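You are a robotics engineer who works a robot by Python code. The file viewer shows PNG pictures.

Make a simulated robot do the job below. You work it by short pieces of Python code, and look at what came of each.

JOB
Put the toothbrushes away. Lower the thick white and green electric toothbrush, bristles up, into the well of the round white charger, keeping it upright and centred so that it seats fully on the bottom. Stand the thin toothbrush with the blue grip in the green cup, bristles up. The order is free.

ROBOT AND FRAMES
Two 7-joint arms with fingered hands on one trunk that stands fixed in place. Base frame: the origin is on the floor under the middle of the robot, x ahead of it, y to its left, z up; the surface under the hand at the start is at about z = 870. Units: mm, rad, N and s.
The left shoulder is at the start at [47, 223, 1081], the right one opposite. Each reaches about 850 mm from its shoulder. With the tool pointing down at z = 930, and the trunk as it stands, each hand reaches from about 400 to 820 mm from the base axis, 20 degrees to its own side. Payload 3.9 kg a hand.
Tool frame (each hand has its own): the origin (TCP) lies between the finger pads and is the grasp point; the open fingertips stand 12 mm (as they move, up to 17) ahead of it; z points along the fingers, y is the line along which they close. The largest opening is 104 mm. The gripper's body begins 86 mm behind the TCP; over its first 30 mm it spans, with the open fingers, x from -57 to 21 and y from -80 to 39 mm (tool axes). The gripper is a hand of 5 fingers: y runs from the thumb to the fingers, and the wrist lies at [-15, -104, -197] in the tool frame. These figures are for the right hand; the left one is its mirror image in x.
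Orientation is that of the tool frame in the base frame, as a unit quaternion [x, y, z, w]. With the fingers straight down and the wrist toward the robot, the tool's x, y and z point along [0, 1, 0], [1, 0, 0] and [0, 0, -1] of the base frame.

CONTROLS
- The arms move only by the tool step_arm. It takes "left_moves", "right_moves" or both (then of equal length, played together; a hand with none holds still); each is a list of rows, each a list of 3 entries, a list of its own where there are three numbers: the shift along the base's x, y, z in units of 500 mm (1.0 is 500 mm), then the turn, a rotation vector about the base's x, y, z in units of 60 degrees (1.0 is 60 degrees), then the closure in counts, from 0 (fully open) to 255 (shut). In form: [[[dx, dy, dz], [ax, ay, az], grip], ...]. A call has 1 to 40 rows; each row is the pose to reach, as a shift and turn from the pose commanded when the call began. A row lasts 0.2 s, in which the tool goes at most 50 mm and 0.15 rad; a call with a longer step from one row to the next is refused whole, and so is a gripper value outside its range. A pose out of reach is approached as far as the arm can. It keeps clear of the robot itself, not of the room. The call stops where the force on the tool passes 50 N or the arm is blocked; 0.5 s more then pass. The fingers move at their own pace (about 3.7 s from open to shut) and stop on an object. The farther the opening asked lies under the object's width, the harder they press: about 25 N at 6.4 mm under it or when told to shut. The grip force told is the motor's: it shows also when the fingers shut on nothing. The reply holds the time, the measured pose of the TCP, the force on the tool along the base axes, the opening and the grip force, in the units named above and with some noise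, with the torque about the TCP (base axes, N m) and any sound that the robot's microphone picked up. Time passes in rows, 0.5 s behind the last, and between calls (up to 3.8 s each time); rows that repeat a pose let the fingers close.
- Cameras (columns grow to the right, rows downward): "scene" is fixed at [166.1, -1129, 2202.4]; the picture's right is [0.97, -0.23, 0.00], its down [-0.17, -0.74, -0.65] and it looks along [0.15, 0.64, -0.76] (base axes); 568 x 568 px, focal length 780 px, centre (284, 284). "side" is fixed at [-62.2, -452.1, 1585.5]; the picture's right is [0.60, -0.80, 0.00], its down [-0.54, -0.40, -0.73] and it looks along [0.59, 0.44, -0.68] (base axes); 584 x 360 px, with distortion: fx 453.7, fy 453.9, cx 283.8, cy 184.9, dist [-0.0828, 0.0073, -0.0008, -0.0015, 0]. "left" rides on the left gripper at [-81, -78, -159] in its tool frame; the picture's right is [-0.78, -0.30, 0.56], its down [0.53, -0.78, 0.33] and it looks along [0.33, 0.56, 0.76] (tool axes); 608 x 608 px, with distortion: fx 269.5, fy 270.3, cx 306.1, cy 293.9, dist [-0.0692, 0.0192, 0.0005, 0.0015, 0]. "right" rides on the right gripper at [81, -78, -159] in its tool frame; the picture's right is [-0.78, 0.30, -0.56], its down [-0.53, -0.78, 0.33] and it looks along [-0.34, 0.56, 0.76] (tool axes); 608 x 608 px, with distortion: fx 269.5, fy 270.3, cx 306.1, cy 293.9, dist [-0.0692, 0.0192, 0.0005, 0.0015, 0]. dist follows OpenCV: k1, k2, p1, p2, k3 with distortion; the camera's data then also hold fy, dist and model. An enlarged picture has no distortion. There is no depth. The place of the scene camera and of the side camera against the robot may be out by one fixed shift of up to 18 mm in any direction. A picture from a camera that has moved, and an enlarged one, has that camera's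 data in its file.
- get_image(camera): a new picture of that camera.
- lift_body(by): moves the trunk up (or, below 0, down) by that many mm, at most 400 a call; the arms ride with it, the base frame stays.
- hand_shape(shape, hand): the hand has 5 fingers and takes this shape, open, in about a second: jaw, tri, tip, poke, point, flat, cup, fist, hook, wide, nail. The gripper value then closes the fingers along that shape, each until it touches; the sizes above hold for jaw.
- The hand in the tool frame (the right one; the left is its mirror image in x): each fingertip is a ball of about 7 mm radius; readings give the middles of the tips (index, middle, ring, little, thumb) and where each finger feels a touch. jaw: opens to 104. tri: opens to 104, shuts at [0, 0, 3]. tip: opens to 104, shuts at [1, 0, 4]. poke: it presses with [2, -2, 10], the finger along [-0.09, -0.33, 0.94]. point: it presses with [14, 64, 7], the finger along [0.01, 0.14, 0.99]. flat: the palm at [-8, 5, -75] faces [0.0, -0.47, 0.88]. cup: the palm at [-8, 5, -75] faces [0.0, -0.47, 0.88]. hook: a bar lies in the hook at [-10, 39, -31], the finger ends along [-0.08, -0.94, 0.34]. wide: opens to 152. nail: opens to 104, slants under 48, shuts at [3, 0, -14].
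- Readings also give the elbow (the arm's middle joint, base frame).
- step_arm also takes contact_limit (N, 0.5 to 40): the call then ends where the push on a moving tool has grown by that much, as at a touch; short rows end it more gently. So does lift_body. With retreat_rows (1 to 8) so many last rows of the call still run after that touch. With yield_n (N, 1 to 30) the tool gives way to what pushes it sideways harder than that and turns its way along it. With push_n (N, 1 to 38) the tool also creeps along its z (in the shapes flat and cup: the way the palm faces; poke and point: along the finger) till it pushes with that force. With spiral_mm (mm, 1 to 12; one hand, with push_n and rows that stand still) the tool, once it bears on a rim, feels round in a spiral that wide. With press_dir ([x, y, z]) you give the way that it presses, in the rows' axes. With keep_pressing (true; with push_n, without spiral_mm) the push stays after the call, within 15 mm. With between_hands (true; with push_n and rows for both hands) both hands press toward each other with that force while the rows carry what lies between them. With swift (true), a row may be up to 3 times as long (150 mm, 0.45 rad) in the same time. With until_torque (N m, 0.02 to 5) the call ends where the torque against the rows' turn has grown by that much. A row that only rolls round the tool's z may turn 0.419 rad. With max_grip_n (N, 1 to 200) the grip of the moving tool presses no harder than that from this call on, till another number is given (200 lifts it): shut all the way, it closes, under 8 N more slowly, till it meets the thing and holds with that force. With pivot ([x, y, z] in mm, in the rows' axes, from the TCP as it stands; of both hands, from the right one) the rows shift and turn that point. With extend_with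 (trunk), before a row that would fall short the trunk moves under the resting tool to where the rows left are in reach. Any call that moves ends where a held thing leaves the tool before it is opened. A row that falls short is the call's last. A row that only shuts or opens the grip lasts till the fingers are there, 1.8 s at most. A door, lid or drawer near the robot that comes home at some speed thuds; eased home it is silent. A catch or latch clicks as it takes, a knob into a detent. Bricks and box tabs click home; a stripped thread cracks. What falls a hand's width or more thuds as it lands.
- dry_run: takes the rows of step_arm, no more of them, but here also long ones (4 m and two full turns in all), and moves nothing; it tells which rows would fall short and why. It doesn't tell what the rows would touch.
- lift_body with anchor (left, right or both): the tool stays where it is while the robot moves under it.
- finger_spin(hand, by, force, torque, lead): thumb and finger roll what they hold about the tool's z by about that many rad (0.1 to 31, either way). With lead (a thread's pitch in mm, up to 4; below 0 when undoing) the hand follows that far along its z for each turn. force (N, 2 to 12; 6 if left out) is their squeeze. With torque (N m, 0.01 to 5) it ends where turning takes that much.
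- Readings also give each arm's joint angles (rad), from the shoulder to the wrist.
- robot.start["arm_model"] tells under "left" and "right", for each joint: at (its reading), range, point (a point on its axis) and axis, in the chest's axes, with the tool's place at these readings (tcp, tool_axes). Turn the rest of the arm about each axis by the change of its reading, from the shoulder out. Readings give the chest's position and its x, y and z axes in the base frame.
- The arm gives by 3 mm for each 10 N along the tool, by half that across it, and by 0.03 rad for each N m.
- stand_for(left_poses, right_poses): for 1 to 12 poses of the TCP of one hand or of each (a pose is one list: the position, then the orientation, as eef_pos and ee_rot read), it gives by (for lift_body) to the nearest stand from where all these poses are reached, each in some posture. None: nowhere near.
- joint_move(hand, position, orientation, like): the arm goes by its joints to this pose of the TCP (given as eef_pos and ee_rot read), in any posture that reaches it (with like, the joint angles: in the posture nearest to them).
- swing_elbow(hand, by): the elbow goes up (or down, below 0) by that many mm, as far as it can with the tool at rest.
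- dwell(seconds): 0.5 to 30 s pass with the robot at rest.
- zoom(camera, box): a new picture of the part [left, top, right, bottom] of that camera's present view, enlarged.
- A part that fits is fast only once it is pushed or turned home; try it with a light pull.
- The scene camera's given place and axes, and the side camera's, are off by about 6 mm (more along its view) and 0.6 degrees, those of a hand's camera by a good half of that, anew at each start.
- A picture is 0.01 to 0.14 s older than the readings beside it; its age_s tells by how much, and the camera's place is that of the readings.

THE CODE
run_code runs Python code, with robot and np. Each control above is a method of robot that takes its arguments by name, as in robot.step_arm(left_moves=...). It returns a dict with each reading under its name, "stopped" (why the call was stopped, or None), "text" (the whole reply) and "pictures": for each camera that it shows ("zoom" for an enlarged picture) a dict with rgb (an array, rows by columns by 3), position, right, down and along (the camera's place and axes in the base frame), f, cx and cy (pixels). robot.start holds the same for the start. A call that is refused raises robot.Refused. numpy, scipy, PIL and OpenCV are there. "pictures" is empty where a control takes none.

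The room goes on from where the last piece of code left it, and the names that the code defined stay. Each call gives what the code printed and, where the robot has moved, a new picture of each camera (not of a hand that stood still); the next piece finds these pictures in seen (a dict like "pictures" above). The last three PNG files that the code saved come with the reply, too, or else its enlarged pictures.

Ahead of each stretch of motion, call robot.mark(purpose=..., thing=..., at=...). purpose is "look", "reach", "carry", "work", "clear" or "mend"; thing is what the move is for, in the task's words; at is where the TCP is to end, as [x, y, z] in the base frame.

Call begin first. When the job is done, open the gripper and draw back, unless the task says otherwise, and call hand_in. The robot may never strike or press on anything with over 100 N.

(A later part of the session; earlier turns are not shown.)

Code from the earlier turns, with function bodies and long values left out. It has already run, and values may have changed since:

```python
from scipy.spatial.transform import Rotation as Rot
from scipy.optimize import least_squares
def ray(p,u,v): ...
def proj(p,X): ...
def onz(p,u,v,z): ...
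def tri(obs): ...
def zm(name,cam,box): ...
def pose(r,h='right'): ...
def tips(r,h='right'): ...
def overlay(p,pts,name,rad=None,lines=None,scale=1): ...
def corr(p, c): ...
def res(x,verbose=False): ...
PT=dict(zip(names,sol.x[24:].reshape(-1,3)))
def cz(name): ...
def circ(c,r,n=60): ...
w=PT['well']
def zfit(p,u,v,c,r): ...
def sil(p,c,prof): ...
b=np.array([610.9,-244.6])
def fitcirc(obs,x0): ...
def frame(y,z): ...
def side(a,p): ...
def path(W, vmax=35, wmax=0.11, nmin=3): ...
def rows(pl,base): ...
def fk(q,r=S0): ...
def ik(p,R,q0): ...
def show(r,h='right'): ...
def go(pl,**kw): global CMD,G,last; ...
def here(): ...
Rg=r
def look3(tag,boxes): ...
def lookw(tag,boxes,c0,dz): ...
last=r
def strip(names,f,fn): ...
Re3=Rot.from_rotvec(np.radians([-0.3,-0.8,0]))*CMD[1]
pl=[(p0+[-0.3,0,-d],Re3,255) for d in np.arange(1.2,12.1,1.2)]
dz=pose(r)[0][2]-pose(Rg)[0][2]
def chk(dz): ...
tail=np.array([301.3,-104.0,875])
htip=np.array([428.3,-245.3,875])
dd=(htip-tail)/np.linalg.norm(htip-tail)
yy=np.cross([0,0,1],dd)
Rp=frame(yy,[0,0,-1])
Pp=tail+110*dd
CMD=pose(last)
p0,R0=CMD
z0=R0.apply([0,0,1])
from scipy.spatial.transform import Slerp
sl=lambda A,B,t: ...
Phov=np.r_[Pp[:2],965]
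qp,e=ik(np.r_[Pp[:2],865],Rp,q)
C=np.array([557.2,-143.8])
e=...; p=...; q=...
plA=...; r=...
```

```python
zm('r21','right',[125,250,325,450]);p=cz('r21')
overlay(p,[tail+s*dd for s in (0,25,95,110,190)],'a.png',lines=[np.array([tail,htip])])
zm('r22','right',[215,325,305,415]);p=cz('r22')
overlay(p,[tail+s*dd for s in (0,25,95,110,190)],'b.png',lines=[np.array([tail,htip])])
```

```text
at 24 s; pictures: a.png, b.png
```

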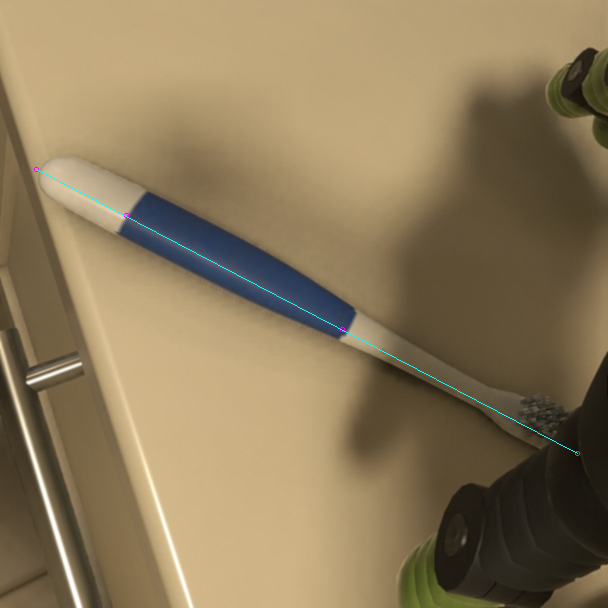

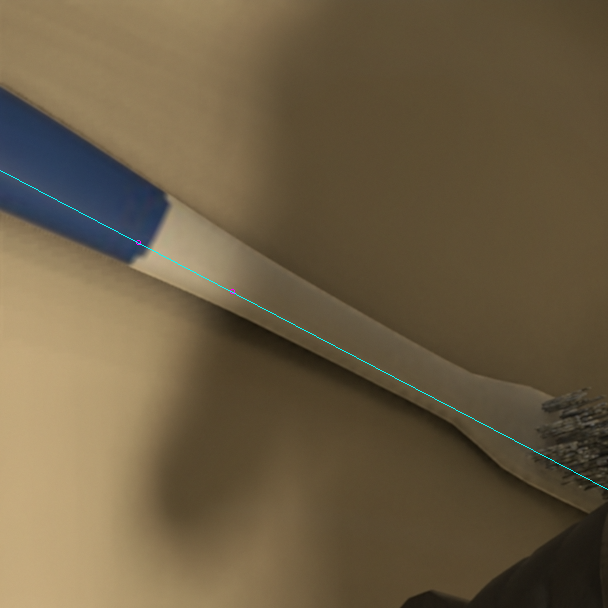

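```python
Pp=tail+111*dd+1.4*yy
xx=Rp.apply([1,0,0])
P1=np.r_[(Pp-3*xx)[:2],886]
robot.mark(purpose='reach',thing='thin toothbrush with the blue grip',at=[*P1[:2].round(1).tolist(),868])
r=robot.hand_shape(shape='nail',hand='right');last=r;show(r)
CMD=pose(last)
n=14;t=np.arange(1,n+1)/n;e=t*t*(3-2*t)
pl=[(CMD[0]+(P1-CMD[0])*a,sl(CMD[1],Rp,a),200) for a in e]
r=go(pl)
print(tips(r))
def lookt():
    zm('r23','right',[225,290,355,420]);p=cz('r23');overlay(p,list(tips(last)[[0,4]]),'a.png',rad=7,lines=[np.array([tail,htip+2.4*yy])])
    zm('d23','side',[262,245,342,295]);p=cz('d23');overlay(p,list(tips(last)[[0,4]]),'b.png',rad=7)
    zm('s23','scene',[250,315,315,380]);p=cz('s23');overlay(p,list(tips(last)[[0,4]]),'c.png',rad=7)
lookt()
```

```text
stopped: None t 24.6
   right_eef_pos [373.4, -184.1, 964.4]
   right_ee_rot [0.403, 0.915, 0.0, -0.002]
   right_contact_force [-0.9, -0.4, 0.5]
   right_wrist_torque [-0.01, -0.02, -0.02]
   right_grip_width 93.7
   right_grip_force 0.0
   right_shape nail
   right_fingertips [[1.0, 58.0, 1.8], [-9.2, -2.5, -41.5], [-24.8, -6.8, -55.5], [-36.8, -7.9, -61.7], [-0.2, -59.4, 1.9]]
   right_joint angles [-0.625, 1.934, 1.002, 2.374, 1.656, -0.925, 0.428]
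   right_elbow [145.4, -522.6, 1168.4]
   chest position [8.5, -1.5, 1085.7]
stopped: None t 27.9
   right_eef_pos [378.3, -189.1, 885.9]
   right_ee_rot [0.408, 0.913, 0.0, -0.003]
   right_contact_force [-0.6, 0.7, -0.1]
   right_wrist_torque [-0.02, 0.01, 0.03]
   right_grip_width 22.7
   right_grip_force 0.1
   right_shape nail
   right_fingertips [[2.0, 18.5, -14.1], [-8.4, -4.0, -46.8], [-24.9, -7.1, -55.1], [-36.1, -8.9, -60.7], [1.6, -19.2, -15.1]]
   right_joint angles [-0.817, 1.929, 0.888, 2.398, 1.333, -0.773, 0.534]
   right_elbow [157.6, -522.9, 1146.3]
   right joints allow a turn about the tool's z of [0.349, -2.793]
   chest position [8.5, -1.5, 1085.8]
   err [-0.247 -1.25  -0.1  ] [ 0.002  0.005 -0.002]
[[ 390.825 -175.303  899.965]
 [ 381.18  -198.141  932.663]
 [ 389.922 -212.521  940.88 ]
 [ 396.083 -222.079  946.423]
 [ 363.012 -200.753  901.055]]
at 28 s; pictures: scene, right, side, a.png, b.png, c.png
```

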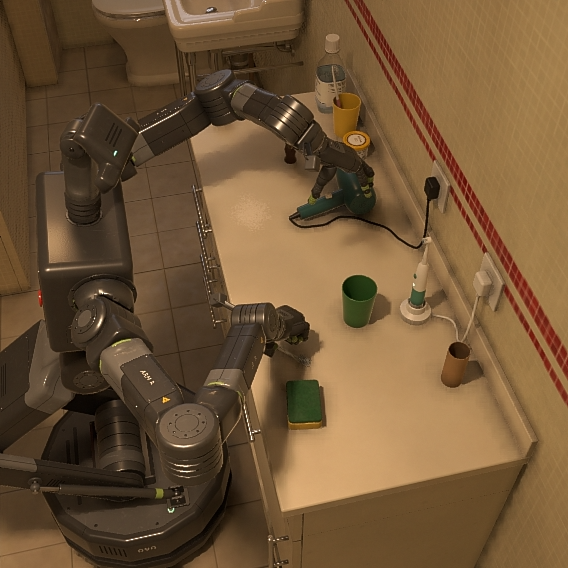

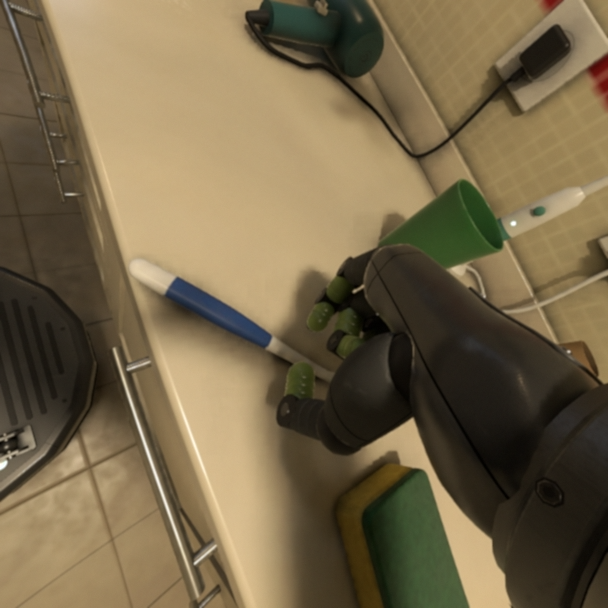

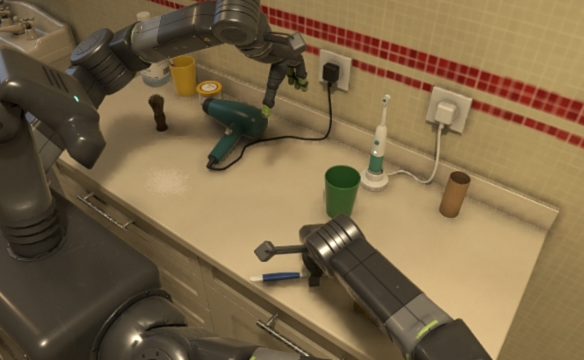

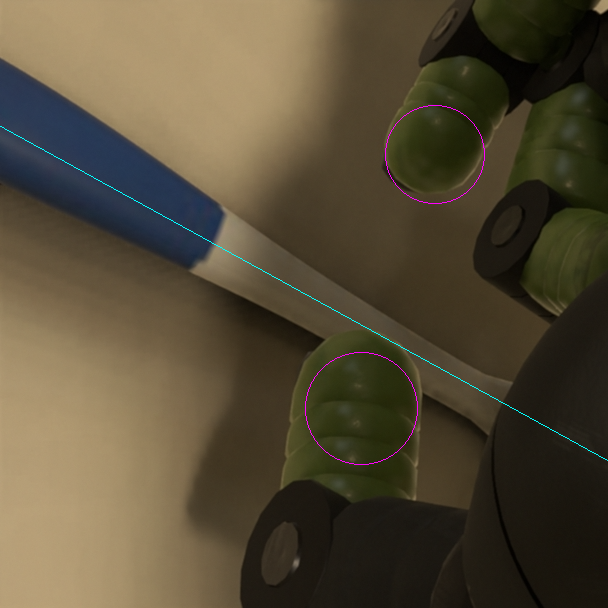

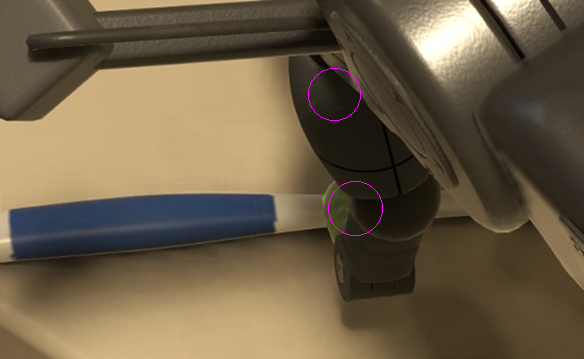

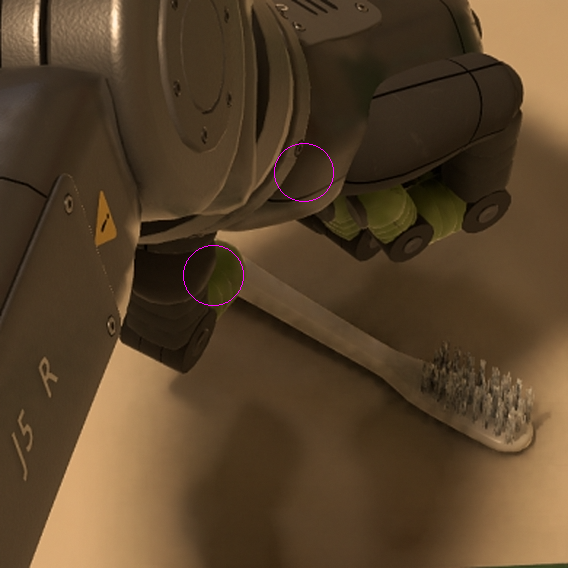

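```python
p0,_=pose(last);CMD=(p0,Rp)
P2=p0+0.9*yy-1.0*dd-[0,0,17]
r=go(path([(p0,Rp,200),(P2,Rp,200)],vmax=8))
if not r['stopped']:
    r=go([(*CMD,200)]*5,push_n=3)
    print(tips(r));lookt()
```

```text
stopped: None t 29.2
   right_eef_pos [377.1, -188.2, 869.3]
   right_ee_rot [0.408, 0.913, 0.001, -0.003]
   right_contact_force [0.0, -0.4, 0.0]
   right_wrist_torque [0.01, -0.03, 0.01]
   right_grip_width 22.7
   right_grip_force 0.0
   right_shape nail
   right_fingertips [[2.0, 18.5, -14.1], [-8.4, -4.0, -46.8], [-24.9, -7.1, -55.1], [-36.1, -8.9, -60.7], [1.6, -19.2, -15.1]]
   right_joint angles [-0.817, 1.953, 0.817, 2.4, 1.251, -0.721, 0.588]
   right_elbow [164.4, -521.0, 1148.3]
   right joints allow a turn about the tool's z of [0.349, -2.618]
   chest position [8.6, -1.5, 1085.3]
   err [-1.201 -0.445  0.4  ] [ 0.004  0.005 -0.002]
stopped: None t 30.4
   right_eef_pos [378.1, -186.8, 863.3]
   right_ee_rot [0.408, 0.913, 0.0, -0.003]
   right_contact_force [0.8, 0.8, -0.5]
   right_mean force [-0.06, -0.05, -0.04]
   right_wrist_torque [0.02, -0.01, 0.03]
   right_grip_width 22.7
   right_grip_force 0.0
   right_shape nail
   right_fingertips [[2.0, 18.5, -14.1], [-8.4, -4.0, -46.8], [-24.9, -7.1, -55.1], [-36.1, -8.9, -60.7], [1.6, -19.2, -15.1]]
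   right_touch [[5.2, 13.8, -7.0], None, None, None, None]
   right_joint angles [-0.834, 1.958, 0.81, 2.398, 1.222, -0.71, 0.602]
   right_elbow [168.9, -521.2, 1147.3]
   right joints allow a turn about the tool's z of [0.349, -2.618]
   chest position [8.7, -1.5, 1085.4]
   err [-0.201  0.955 -5.6  ] [ 0.002  0.005 -0.002]
[[ 390.625 -173.003  877.365]
 [ 380.98  -195.841  910.063]
 [ 389.722 -210.221  918.28 ]
 [ 395.883 -219.779  923.823]
 [ 362.812 -198.453  878.455]]
at 30 s; pictures: scene, right, side, a.png, b.png, c.png
```

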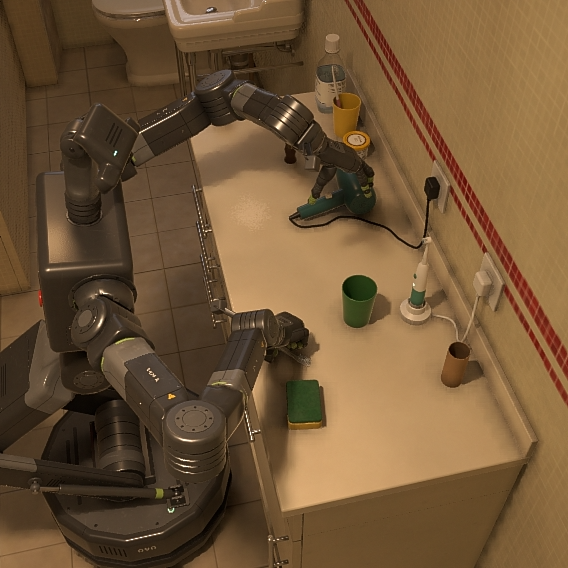

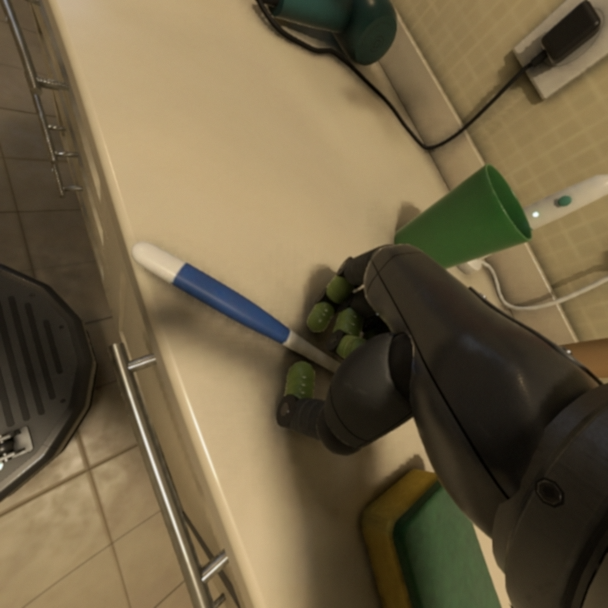

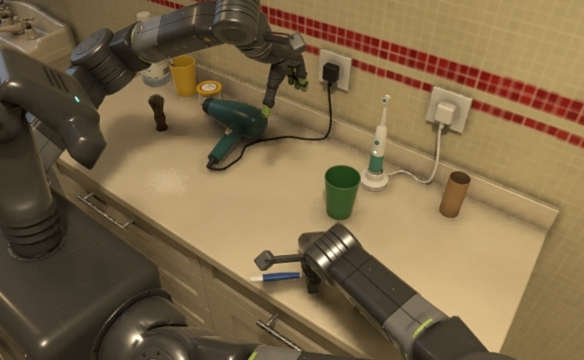

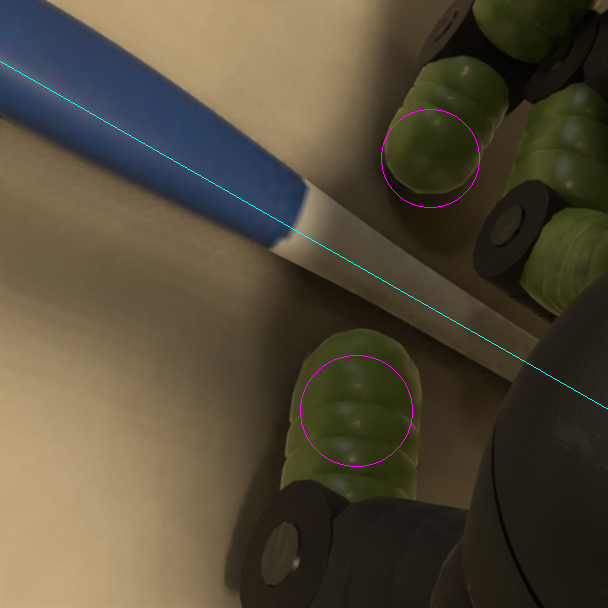

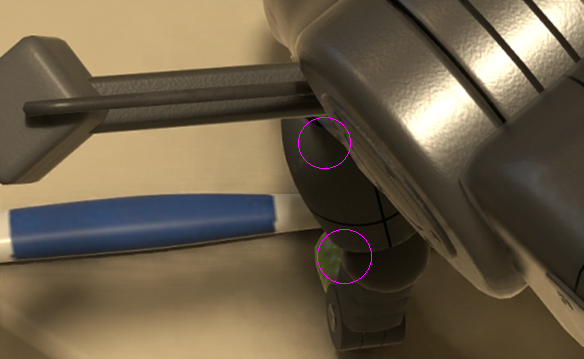

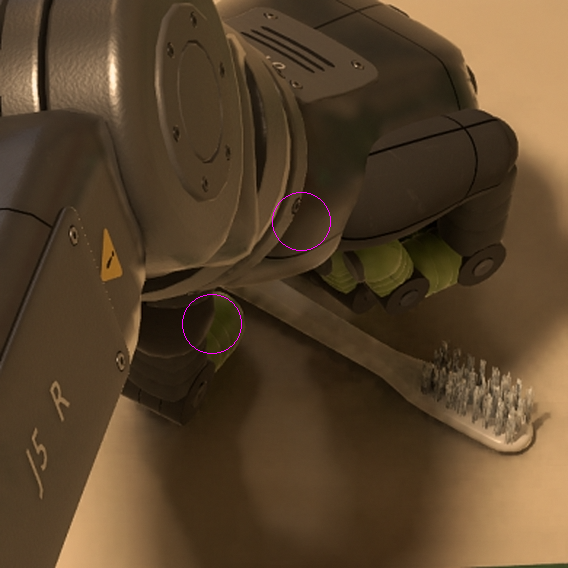

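```python
CMD=(pose(last)[0],Rp)
r=go([(*CMD,200)]*3+[(*CMD,255)]*5,push_n=3,max_grip_n=6)
print(tips(r));lookt()
```

```text
stopped: None t 33.4
   right_eef_pos [380.2, -186.7, 862.6]
   right_ee_rot [0.408, 0.913, 0.001, -0.003]
   right_contact_force [0.1, -0.9, 3.1]
   right_mean force [0.88, 0.02, 3.0]
   right_wrist_torque [0.04, -0.03, -0.04]
   right_grip_width 6.9
   right_grip_force 6.3
   right_shape nail
   right_fingertips [[3.7, 9.6, -14.7], [-9.1, -3.1, -58.0], [-25.0, -6.1, -64.5], [-37.6, -5.5, -70.1], [3.7, -12.4, -16.3]]
   right_touch [[4.3, 6.9, -9.7], None, None, None, [2.3, -6.2, -13.3]]
   right_joint angles [-0.836, 1.958, 0.808, 2.396, 1.218, -0.707, 0.606]
   right_elbow [168.9, -521.2, 1147.3]
   right joints allow a turn about the tool's z of [0.349, -2.618]
   chest position [8.5, -1.6, 1085.4]
   err [ 2.1  0.1 -0.7] [ 0.004  0.005 -0.002]
[[ 384.952 -177.602  877.317]
 [ 384.231 -195.795  920.543]
 [ 392.633 -209.669  926.945]
 [ 401.511 -218.679  932.465]
 [ 368.57  -192.285  878.931]]
at 33 s; pictures: scene, right, side, a.png, b.png, c.png
```

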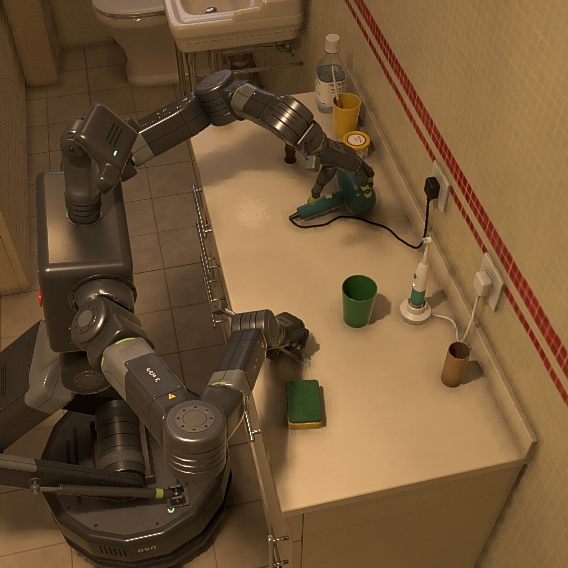

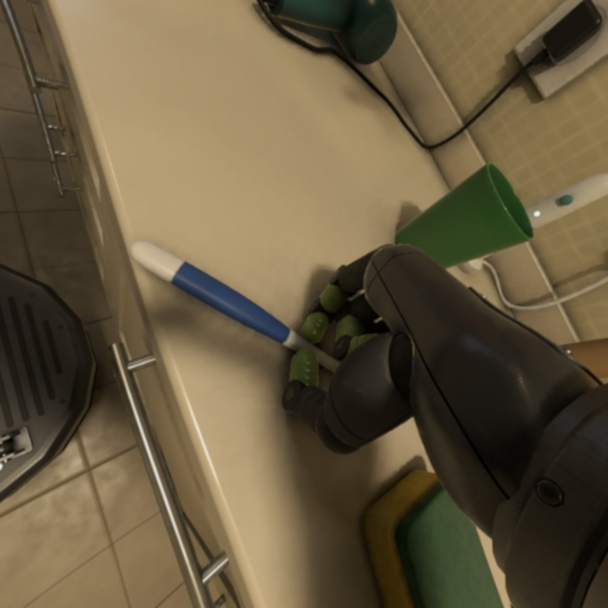

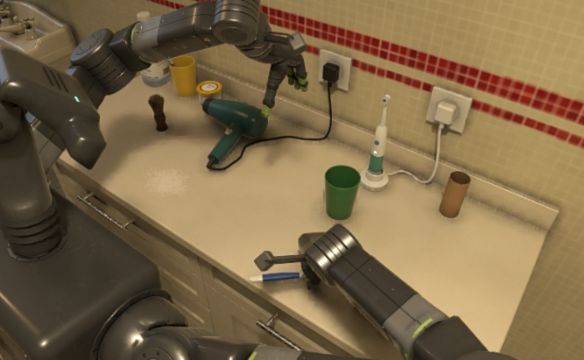

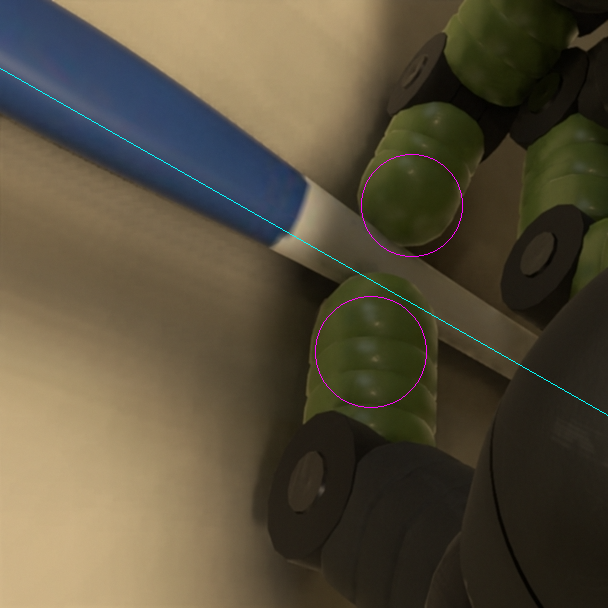

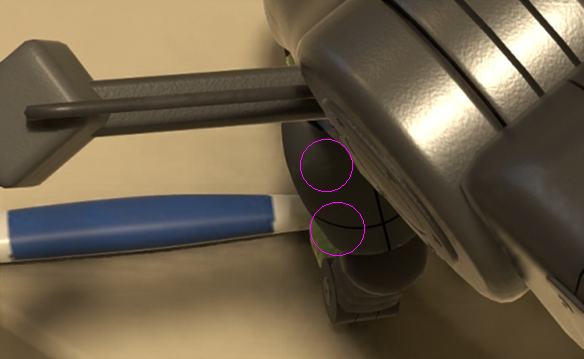

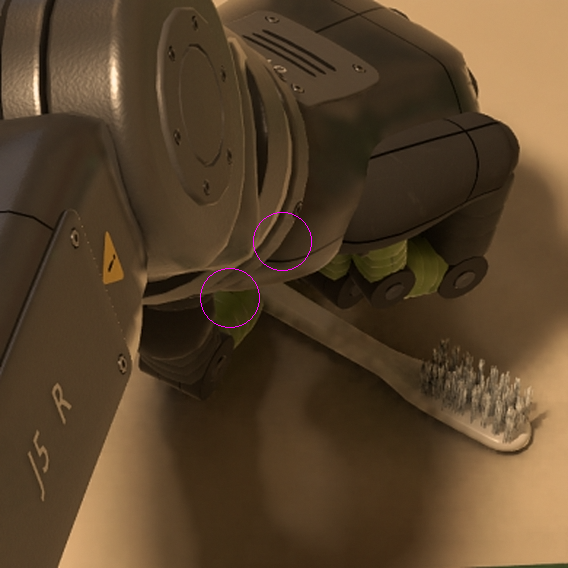

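```python
Rt=last;p0=pose(last)[0];CMD=(p0,Rp)
robot.mark(purpose='carry',thing='thin toothbrush with the blue grip',at=[588,-160,974])
r=go([(p0+[0,0,d],Rp,255) for d in (3,9,17,25,33,40)])
print(tips(r))
zm('r24','right',[115,190,375,450]);zm('d24','side',[230,225,360,305]);zm('s24','scene',[230,290,330,390])
```

```text
stopped: None t 35.0
   right_eef_pos [378.7, -187.5, 902.7]
   right_ee_rot [0.408, 0.913, 0.001, -0.003]
   right_contact_force [-0.9, -0.5, -0.7]
   right_wrist_torque [0.0, 0.0, 0.0]
   right_grip_width 4.8
   right_grip_force 5.8
   right_shape nail
   right_fingertips [[4.5, 7.7, -14.5], [-9.0, -1.8, -59.8], [-25.2, -4.4, -65.2], [-37.6, -5.5, -70.1], [2.7, -11.5, -14.5]]
   right_touch [[2.1, 3.0, -10.1], None, None, None, [2.8, -5.6, -12.5]]
   right_joint angles [-0.71, 1.951, 0.841, 2.398, 1.407, -0.773, 0.522]
   right_elbow [159.8, -524.1, 1161.3]
   right joints allow a turn about the tool's z of [0.349, -2.793]
   chest position [8.6, -1.5, 1085.4]
   err [-1.5 -0.8  0.1] [ 0.004  0.005 -0.002]
[[ 381.502 -179.073  917.223]
 [ 383.641 -195.661  962.443]
 [ 392.536 -209.487  967.743]
 [ 400.011 -219.479  972.565]
 [ 368.399 -193.222  917.224]]
at 35 s; pictures: scene, right, side, 114_zoom.png, 115_zoom.png, 116_zoom.png
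```

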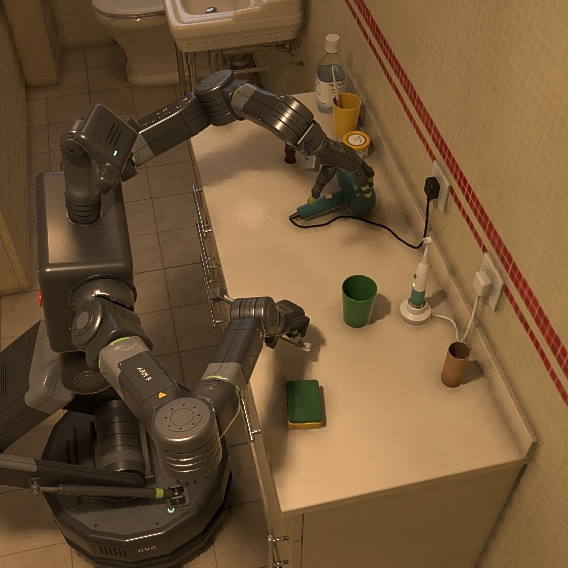

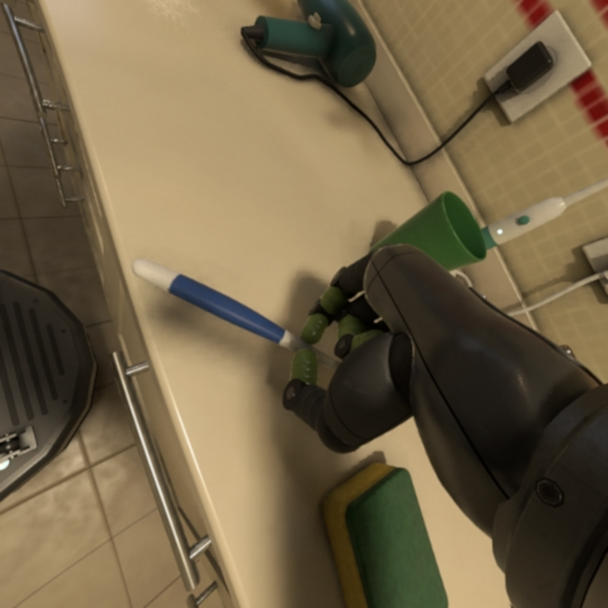

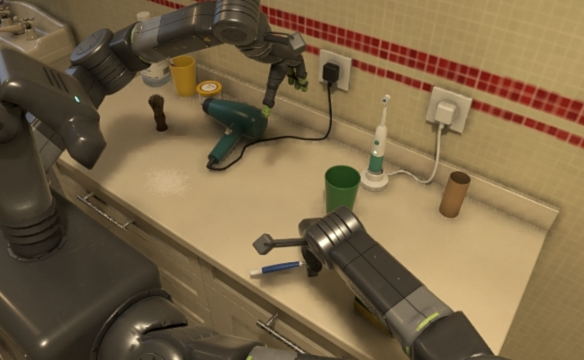

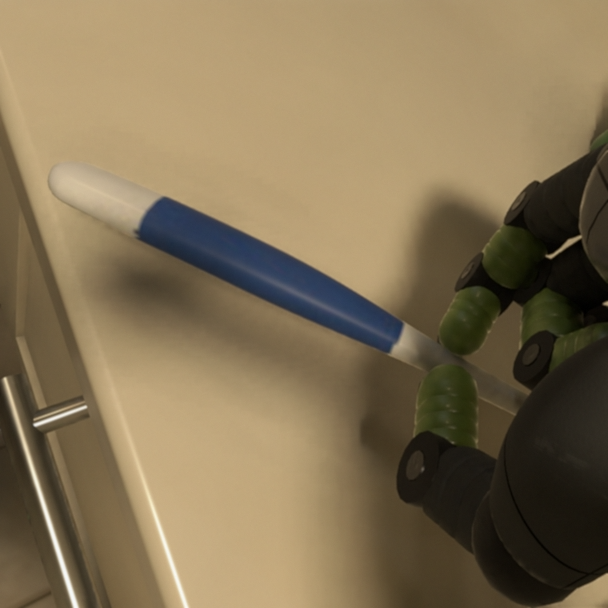

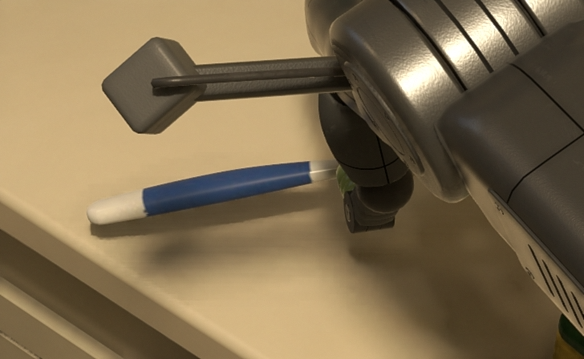

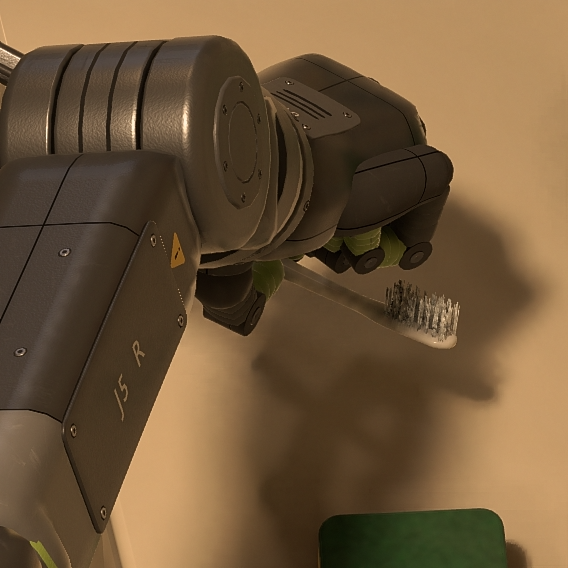

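```python
print('tail',tri([(cz('r24'),50,178),(cz('d24'),87,213)]),'b0',tri([(cz('r24'),150,218),(cz('d24'),145,202)]),'junc',tri([(cz('r24'),397,337),(cz('d24'),310,172)]))
p0,R0=pose(last);CMD=(p0,Rp)
qt=np.array([2.5,-1.3,-11.3]);Q0=p0+R0.apply(qt);print(Q0)
def Rcup(rot,yaw): return Rot.from_rotvec([0,0,np.radians(yaw)])*Rot.from_rotvec(-yy*np.radians(rot))*Rp
Rc=Rcup(66,22);zc=Rc.apply([0,0,1]);h=np.r_[zc[:2]/np.linalg.norm(zc[:2]),0]
Qc=np.r_[C,1096]-8*h
W=[(Q0,Rp),(Q0+[14,3,70],Rcup(30,5)),(np.array([462,-165,1082]),Rcup(60,16)),(Qc,Rc)]
pl=path([(Q-R.apply(qt),R,255) for Q,R in W],vmax=22,wmax=0.09)
print(len(pl),robot.dry_run(right_moves=rows(pl+[(pl[-1][0]-[0,0,112],Rc,255),(pl[-1][0]-[0,0,120]+36*h,Rc,255)],CMD))['text'])
q=np.array(last['right_joint angles'])
for p,R,g in pl:
    q,e=ik(p,R,q);J=fk(q)[2];print((p+R.apply(qt)).round(),q.round(2),round(e,1),'wr',J[5].round(),'cam',(p+R.apply([81,-78,-159])).round())
```

```text
tail (array([ 304.387, -102.295,  889.351]), array([0.547, 0.547])) b0 (array([ 323.443, -117.731,  889.048]), array([0.154, 0.154])) junc (array([ 367.552, -172.002,  907.686]), array([1.651, 1.651]))
[ 376.117 -186.553  914.016]
19 right hand would fall short: row 6, 7, 8, 9, 10 (row 6: joint 4 at its end (1 is at the shoulder); short by 5.0 mm and 0.035 rad; another posture of the arm reaches the last pose; with extend_with the robot looks for a place from which the rows are in reach)
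right fingertips at the last pose, as now bent (base frame): [[584.0, -147.0, 974.0], [547.0, -140.0, 1005.0], [547.0, -143.0, 1022.0], [546.0, -144.0, 1035.0], [575.0, -164.0, 976.0]]
[ 376. -186.  917.] [-0.71  1.96  0.84  2.4   1.38 -0.78  0.53] 0.0 wr [ 308. -265. 1104.] cam [ 264. -177. 1063.]
[ 376. -186.  924.] [-0.69  1.97  0.85  2.43  1.33 -0.82  0.56] 0.0 wr [ 301. -258. 1111.] cam [ 258. -172. 1064.]
[ 377. -186.  935.] [-0.66  2.    0.87  2.46  1.28 -0.87  0.61] 0.0 wr [ 293. -247. 1121.] cam [ 251. -164. 1067.]
[ 379. -185.  946.] [-0.63  2.04  0.89  2.48  1.24 -0.92  0.64] 0.0 wr [ 285. -236. 1130.] cam [ 246. -157. 1069.]
[ 382. -185.  957.] [-0.6   2.08  0.91  2.49  1.21 -0.96  0.65] 0.9 wr [ 279. -226. 1139.] cam [ 241. -152. 1071.]
[ 386. -184.  970.] [-0.57  2.12  0.92  2.49  1.2  -1.    0.65] 3.8 wr [ 276. -216. 1149.] cam [ 238. -147. 1072.]
[ 390. -184.  982.] [-0.55  2.16  0.94  2.49  1.18 -1.03  0.65] 6.5 wr [ 273. -206. 1157.] cam [ 235. -143. 1073.]
[ 395. -183.  997.] [-0.52  2.2   0.95  2.49  1.15 -1.06  0.63] 8.2 wr [ 269. -197. 1166.] cam [ 233. -141. 1073.]
[ 403. -181. 1014.] [-0.49  2.24  0.96  2.49  1.12 -1.09  0.62] 7.5 wr [ 265. -189. 1174.] cam [ 235. -139. 1076.]
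[ 413. -178. 1033.] [-0.47  2.26  0.97  2.49  1.07 -1.11  0.59] 4.9 wr [ 261. -183. 1180.] cam [ 240. -139. 1080.]
[ 425. -175. 1051.] [-0.45  2.28  0.98  2.49  1.01 -1.12  0.57] 0.8 wr [ 259. -179. 1184.] cam [ 248. -139. 1085.]
[ 439. -171. 1067.] [-0.45  2.3   0.98  2.47  0.97 -1.11  0.53] 0.0 wr [ 264. -175. 1188.] cam [ 259. -139. 1088.]
[ 454. -167. 1078.] [-0.45  2.32  0.98  2.44  0.92 -1.09  0.5 ] 0.0 wr [ 272. -173. 1190.] cam [ 272. -141. 1089.]
[ 469. -163. 1084.] [-0.47  2.34  0.97  2.4   0.86 -1.07  0.47] 0.0 wr [ 283. -171. 1190.] cam [ 286. -142. 1087.]
[ 486. -159. 1089.] [-0.5   2.36  0.97  2.36  0.82 -1.03  0.45] 0.0 wr [ 298. -169. 1190.] cam [ 303. -142. 1087.]
[ 506. -153. 1093.] [-0.53  2.38  0.96  2.29  0.79 -0.98  0.42] 0.0 wr [ 316. -167. 1190.] cam [ 322. -140. 1087.]
[ 527. -147. 1095.] [-0.56  2.41  0.96  2.22  0.76 -0.93  0.4 ] 0.0 wr [ 337. -165. 1190.] cam [ 344. -138. 1087.]
[ 542. -143. 1096.] [-0.59  2.43  0.96  2.18  0.73 -0.9   0.39] 0.0 wr [ 351. -163. 1189.] cam [ 359. -137. 1086.]
[ 550. -140. 1096.] [-0.6   2.44  0.96  2.15  0.72 -0.88  0.39] 0.0 wr [ 358. -161. 1188.] cam [ 366. -136. 1084.]
at 35 s; pictures: scene, side
```

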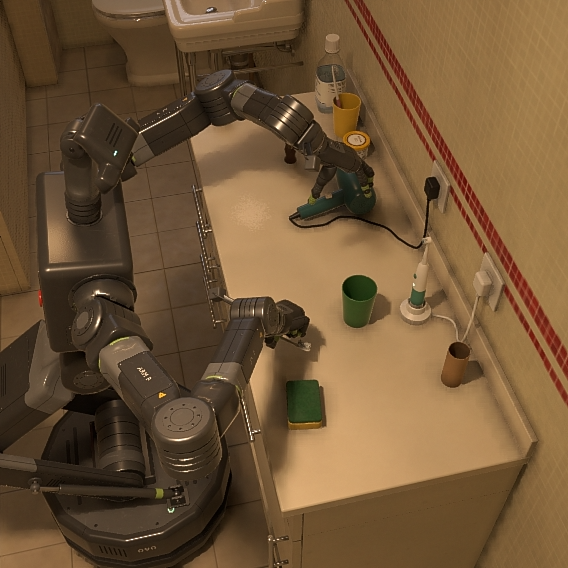

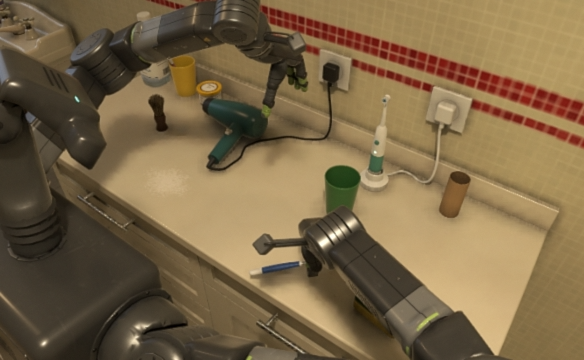

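```python
Qc=np.r_[C,1096]-2*h
W=[(Q0,Rp),(Q0+[42,2,72],Rcup(30,6)),(np.array([480,-165,1080]),Rcup(58,16)),(Qc,Rc)]
pl=path([(Q-R.apply(qt),R,255) for Q,R in W],vmax=22,wmax=0.09)
d=robot.dry_run(right_moves=rows(pl+[(pl[-1][0]-[0,0,112],Rc,255),(pl[-1][0]-[0,0,120]+30*h,Rc,255)],CMD));print(len(pl),d['text'])
if 'every row is in reach' in d['text']:
    r=go(pl);print(tips(r))
    zm('r25','right',[60,150,380,470]);zm('d25','side',[270,95,410,225]);zm('s25','scene',[305,215,425,335])
```

```text
18 every row is in reach
right fingertips at the last pose, as now bent (base frame): [[584.0, -147.0, 974.0], [547.0, -140.0, 1005.0], [547.0, -143.0, 1022.0], [546.0, -144.0, 1035.0], [575.0, -164.0, 976.0]]
stopped: None t 39.2
   right_eef_pos [568.1, -146.9, 1093.1]
   right_ee_rot [0.19, 0.818, -0.121, 0.529]
   right_contact_force [-1.2, 0.4, -1.5]
   right_wrist_torque [0.01, -0.01, -0.01]
   right_grip_width 4.8
   right_grip_force 5.9
   right_shape nail
   right_fingertips [[4.5, 7.7, -14.5], [-9.0, -1.8, -59.8], [-24.6, -3.7, -64.8], [-37.6, -5.5, -70.1], [2.7, -11.5, -14.5]]
   right_touch [[-0.3, 3.3, -9.1], None, None, None, [2.9, -6.1, -12.0]]
   right_joint angles [-0.616, 2.428, 0.972, 2.138, 0.716, -0.876, 0.372]
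   right_elbow [229.9, -425.5, 1265.6]
   right joints allow a turn about the tool's z of [1.222, -1.047]
   chest position [8.1, -0.7, 1086.3]
   err [ 1.938 -0.166 -0.588] [0.005 0.003 0.   ]
[[ 557.939 -133.372 1094.978]
 [ 521.603 -126.297 1125.869]
 [ 522.41  -128.862 1142.14 ]
 [ 522.059 -130.741 1156.164]
 [ 550.173 -150.952 1096.561]]
at 39 s; pictures: scene, right, side, 122_zoom.png, 123_zoom.png, 124_zoom.png
```

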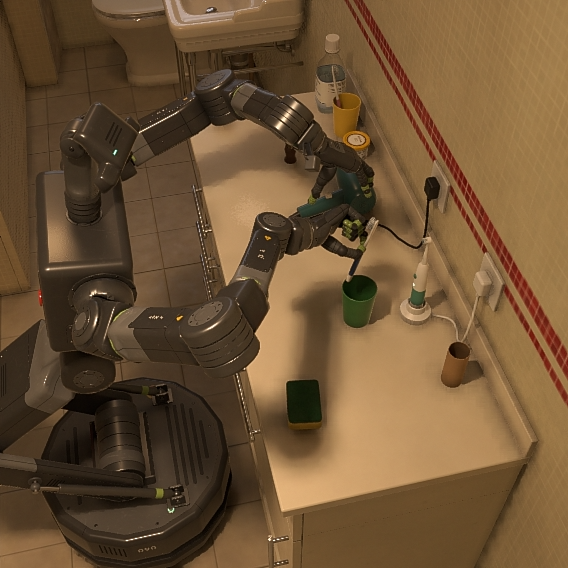

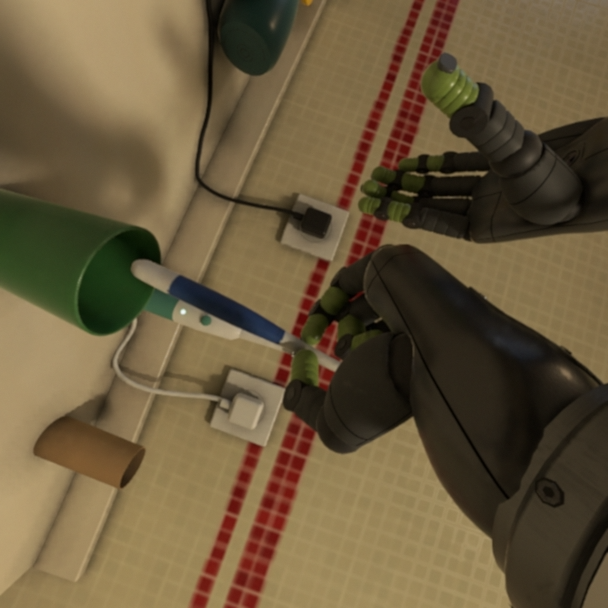

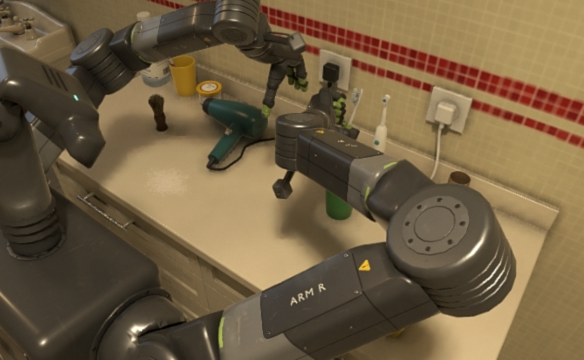

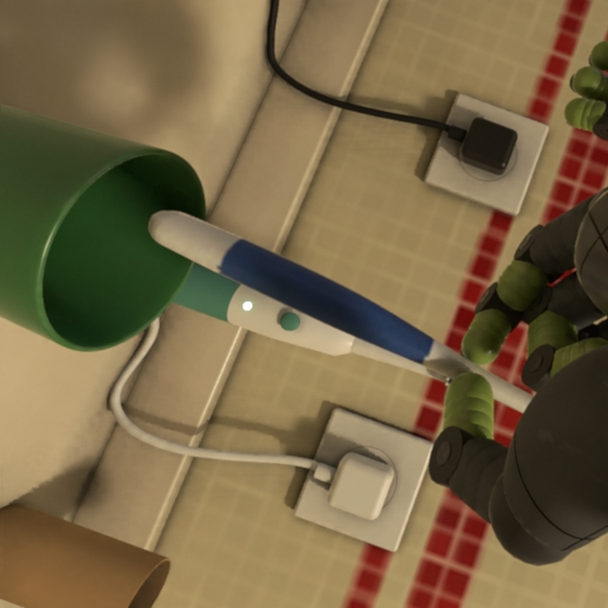

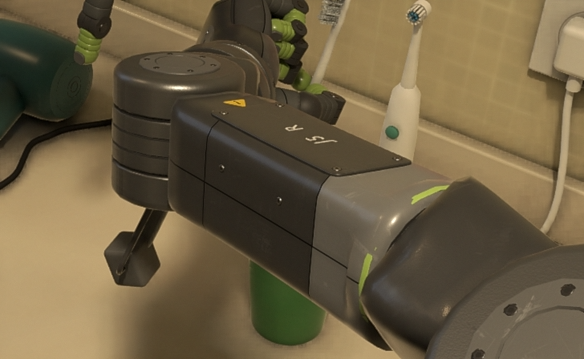

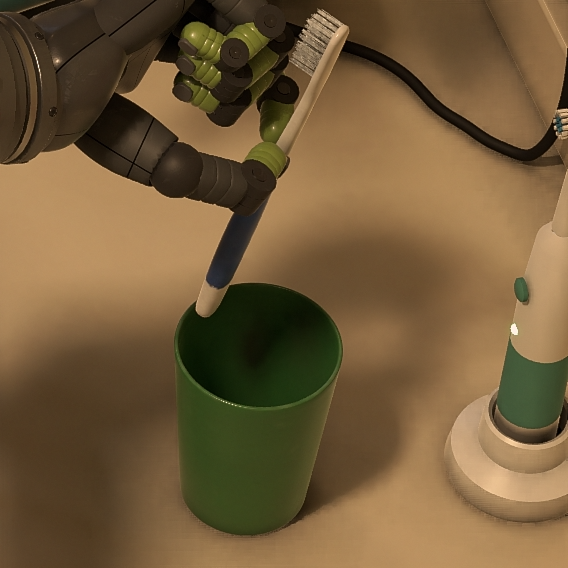

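```python
p0,R0=pose(last);Q=p0+R0.apply(qt);print('Q',Q,'h',h)
print('tail',tri([(cz('r25'),150,224),(cz('s25'),203,315)]))
print('b0',tri([(cz('r25'),232,259),(cz('s25'),216,284)]))
zm('l26','left',[430,190,608,400]);zm('d26','side',[325,75,395,135]);zm('r26','right',[0,180,200,380])
for n,f in (('l26','a.png'),('d26','b.png'),('r26','c.png')):
    overlay(cz(n),[Q],f,lines=[circ([*C,969.5],36.7)])
```

```text
Q [ 557.347 -143.101 1095.46 ] h [ 0.898 -0.439  0.   ]
tail (array([ 535.273, -132.057,  985.6  ]), array([1.923, 1.923]))
b0 (array([ 538.931, -134.473, 1009.965]), array([3.354, 3.354]))
at 39 s; pictures: a.png, b.png, c.png
```

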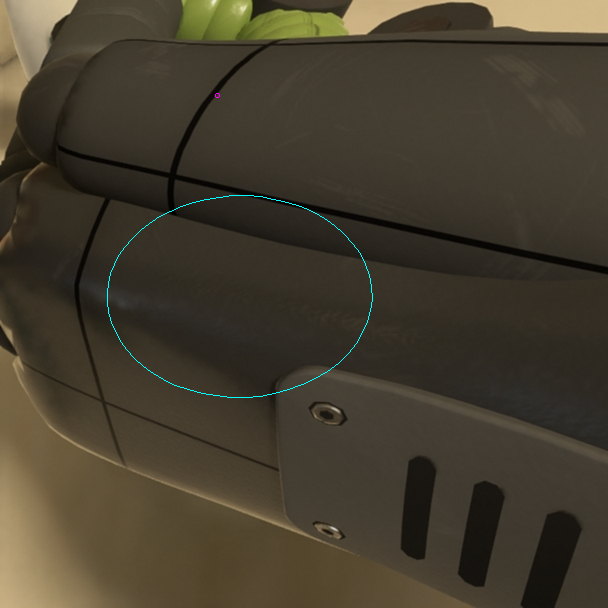

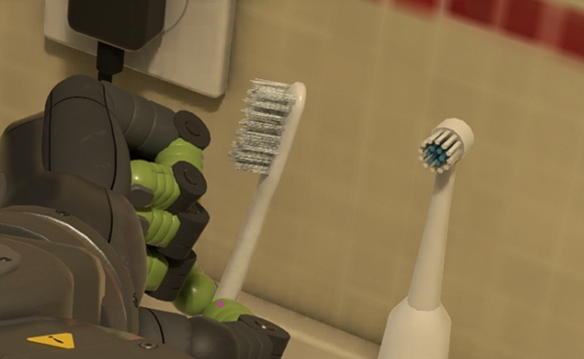

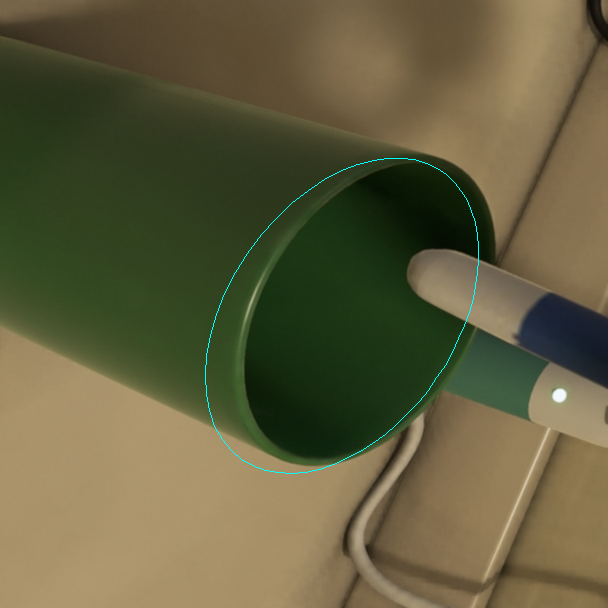

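```python
led=PT['led']+np.r_[w[:2]-b,11.2]+[-1,1,0]
zm('r27','right',[0,160,360,520]);overlay(cz('r27'),[led]+[PT[k] for k in PT if k[0]=='k'],'a.png',lines=[circ([*C,969.5],36.7),circ([702.1,-338.4,965.8],21),circ([*C,871],27)],scale=1.5)
overlay(cz('s25'),list(tips(last)),'b.png',rad=7,lines=[circ([*C,969.5],36.7),circ([*C,871],27)],scale=1.5)
p=cz('r26');c2,e=fitcirc([(p,u,v) for u,v in ((236,375),(258,280),(330,183),(420,156),(495,240),(315,465),(400,428),(255,445),(470,340))],[557,-144,972,36.7]);print(c2,e)
def f(x):return [np.linalg.norm(onz(p,u,v,x[2])[:2]-x[:2])-37.2 for u,v in ((236,375),(258,280),(330,183),(420,156),(495,240),(315,465),(400,428),(255,445),(470,340))]
s=least_squares(f,[557,-144,972]);print(s.x,s.fun)
```

```text
[ 387.649 -130.725 1083.436    0.   ] [-0. -0.  0. -0.  0.  0. -0.  0. -0.]
[ 561.785 -141.261  969.867] [-0.527 -0.513  0.709 -0.475  0.487  0.197 -0.286  0.696 -0.349]
at 39 s; pictures: a.png, b.png
```

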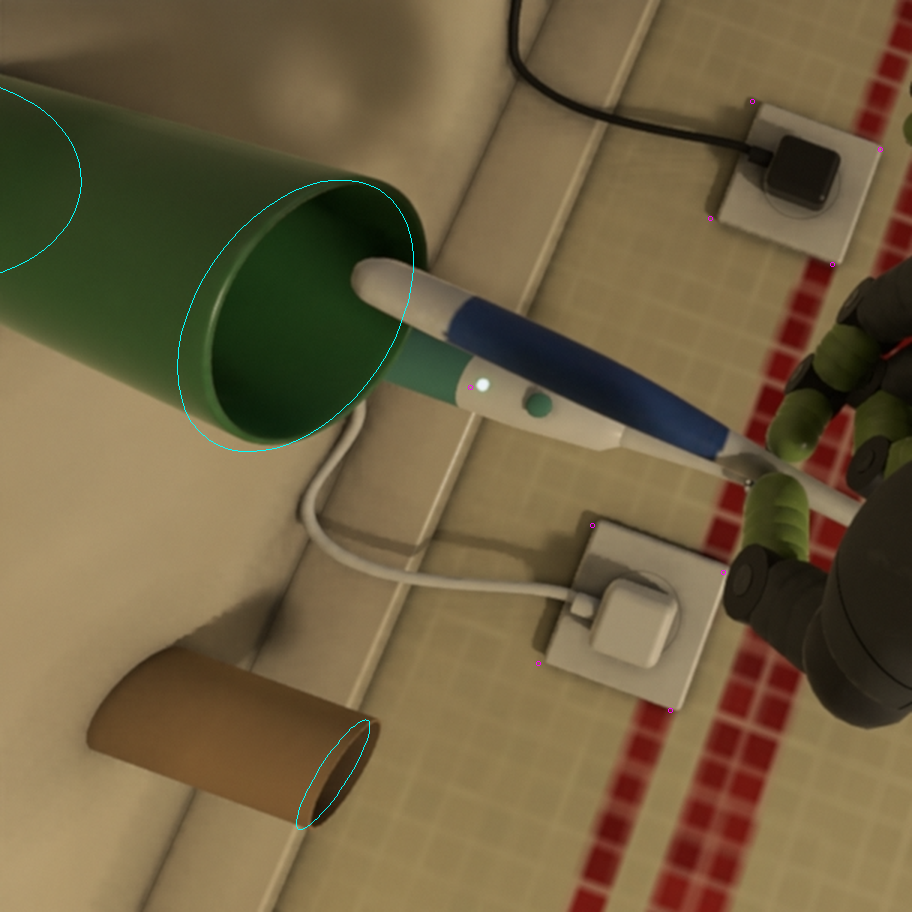

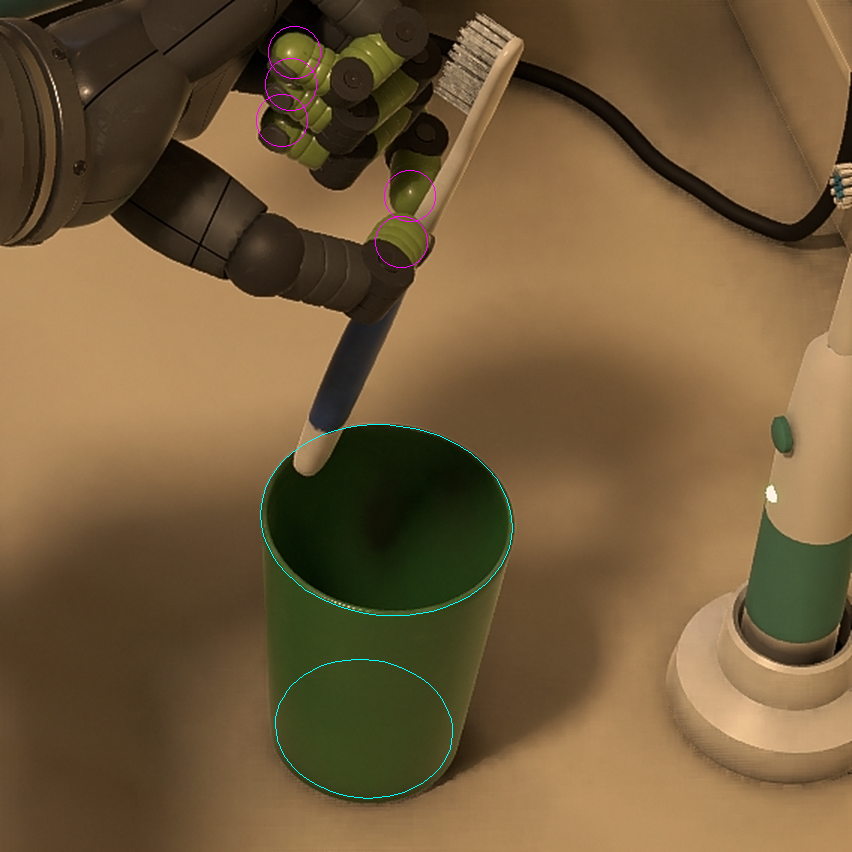

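```python
CMD=(pose(last)[0],Rc)
C2=np.array([559.5,-142.5]);Rd=Rcup(62,22)
Qe=np.r_[C2,995]+20*h
robot.mark(purpose='carry',thing='thin toothbrush with the blue grip',at=(Qe-[0,0,13]-Rd.apply(qt)).round(1).tolist())
W=[(np.r_[C2,1072]+15*h,Rcup(65,22)),(Qe,Rd)]
pl=path([(*CMD,255)]+[(Q-R.apply(qt),R,255) for Q,R in W],vmax=16)
r=go(pl);print(tips(r))
def lookc():
    zm('r28','right',[150,210,400,460]);overlay(cz('r28'),[],'a.png',lines=[circ([*C,969.5],36.7)])
    zm('s28','scene',[320,245,405,330]);overlay(cz('s28'),[],'b.png',lines=[circ([*C,969.5],36.7)])
    zm('l28','left',[420,210,580,370]);overlay(cz('l28'),[],'c.png',lines=[circ([*C,969.5],36.7)])
lookc()
```

```text
stopped: None t 41.4
   right_eef_pos [586.7, -153.9, 990.1]
   right_ee_rot [0.194, 0.835, -0.116, 0.501]
   right_contact_force [-0.5, -0.7, -1.0]
   right_wrist_torque [0.0, -0.03, 0.02]
   right_grip_width 4.8
   right_grip_force 5.9
   right_shape nail
   right_fingertips [[4.5, 7.7, -14.5], [-9.0, -1.8, -59.8], [-24.6, -3.7, -64.8], [-37.6, -5.5, -70.1], [2.7, -11.5, -14.5]]
   right_touch [[0.6, 3.5, -9.5], None, None, None, [4.0, -6.8, -12.6]]
   right_joint angles [-0.867, 2.416, 0.941, 2.112, 0.449, -0.871, 0.511]
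   right_elbow [267.6, -426.2, 1207.6]
   right joints allow a turn about the tool's z of [0.873, -1.222]
   chest position [8.2, -0.6, 1085.3]
   err [-1.357  1.113 -1.802] [ 0.001  0.001 -0.001]
[[ 576.705 -140.42   992.96 ]
 [ 542.334 -134.162 1026.189]
 [ 544.125 -137.169 1042.305]
 [ 544.623 -139.429 1056.268]
 [ 569.007 -158.031  994.536]]
at 41 s; pictures: scene, right, side, a.png, b.png, c.png
```

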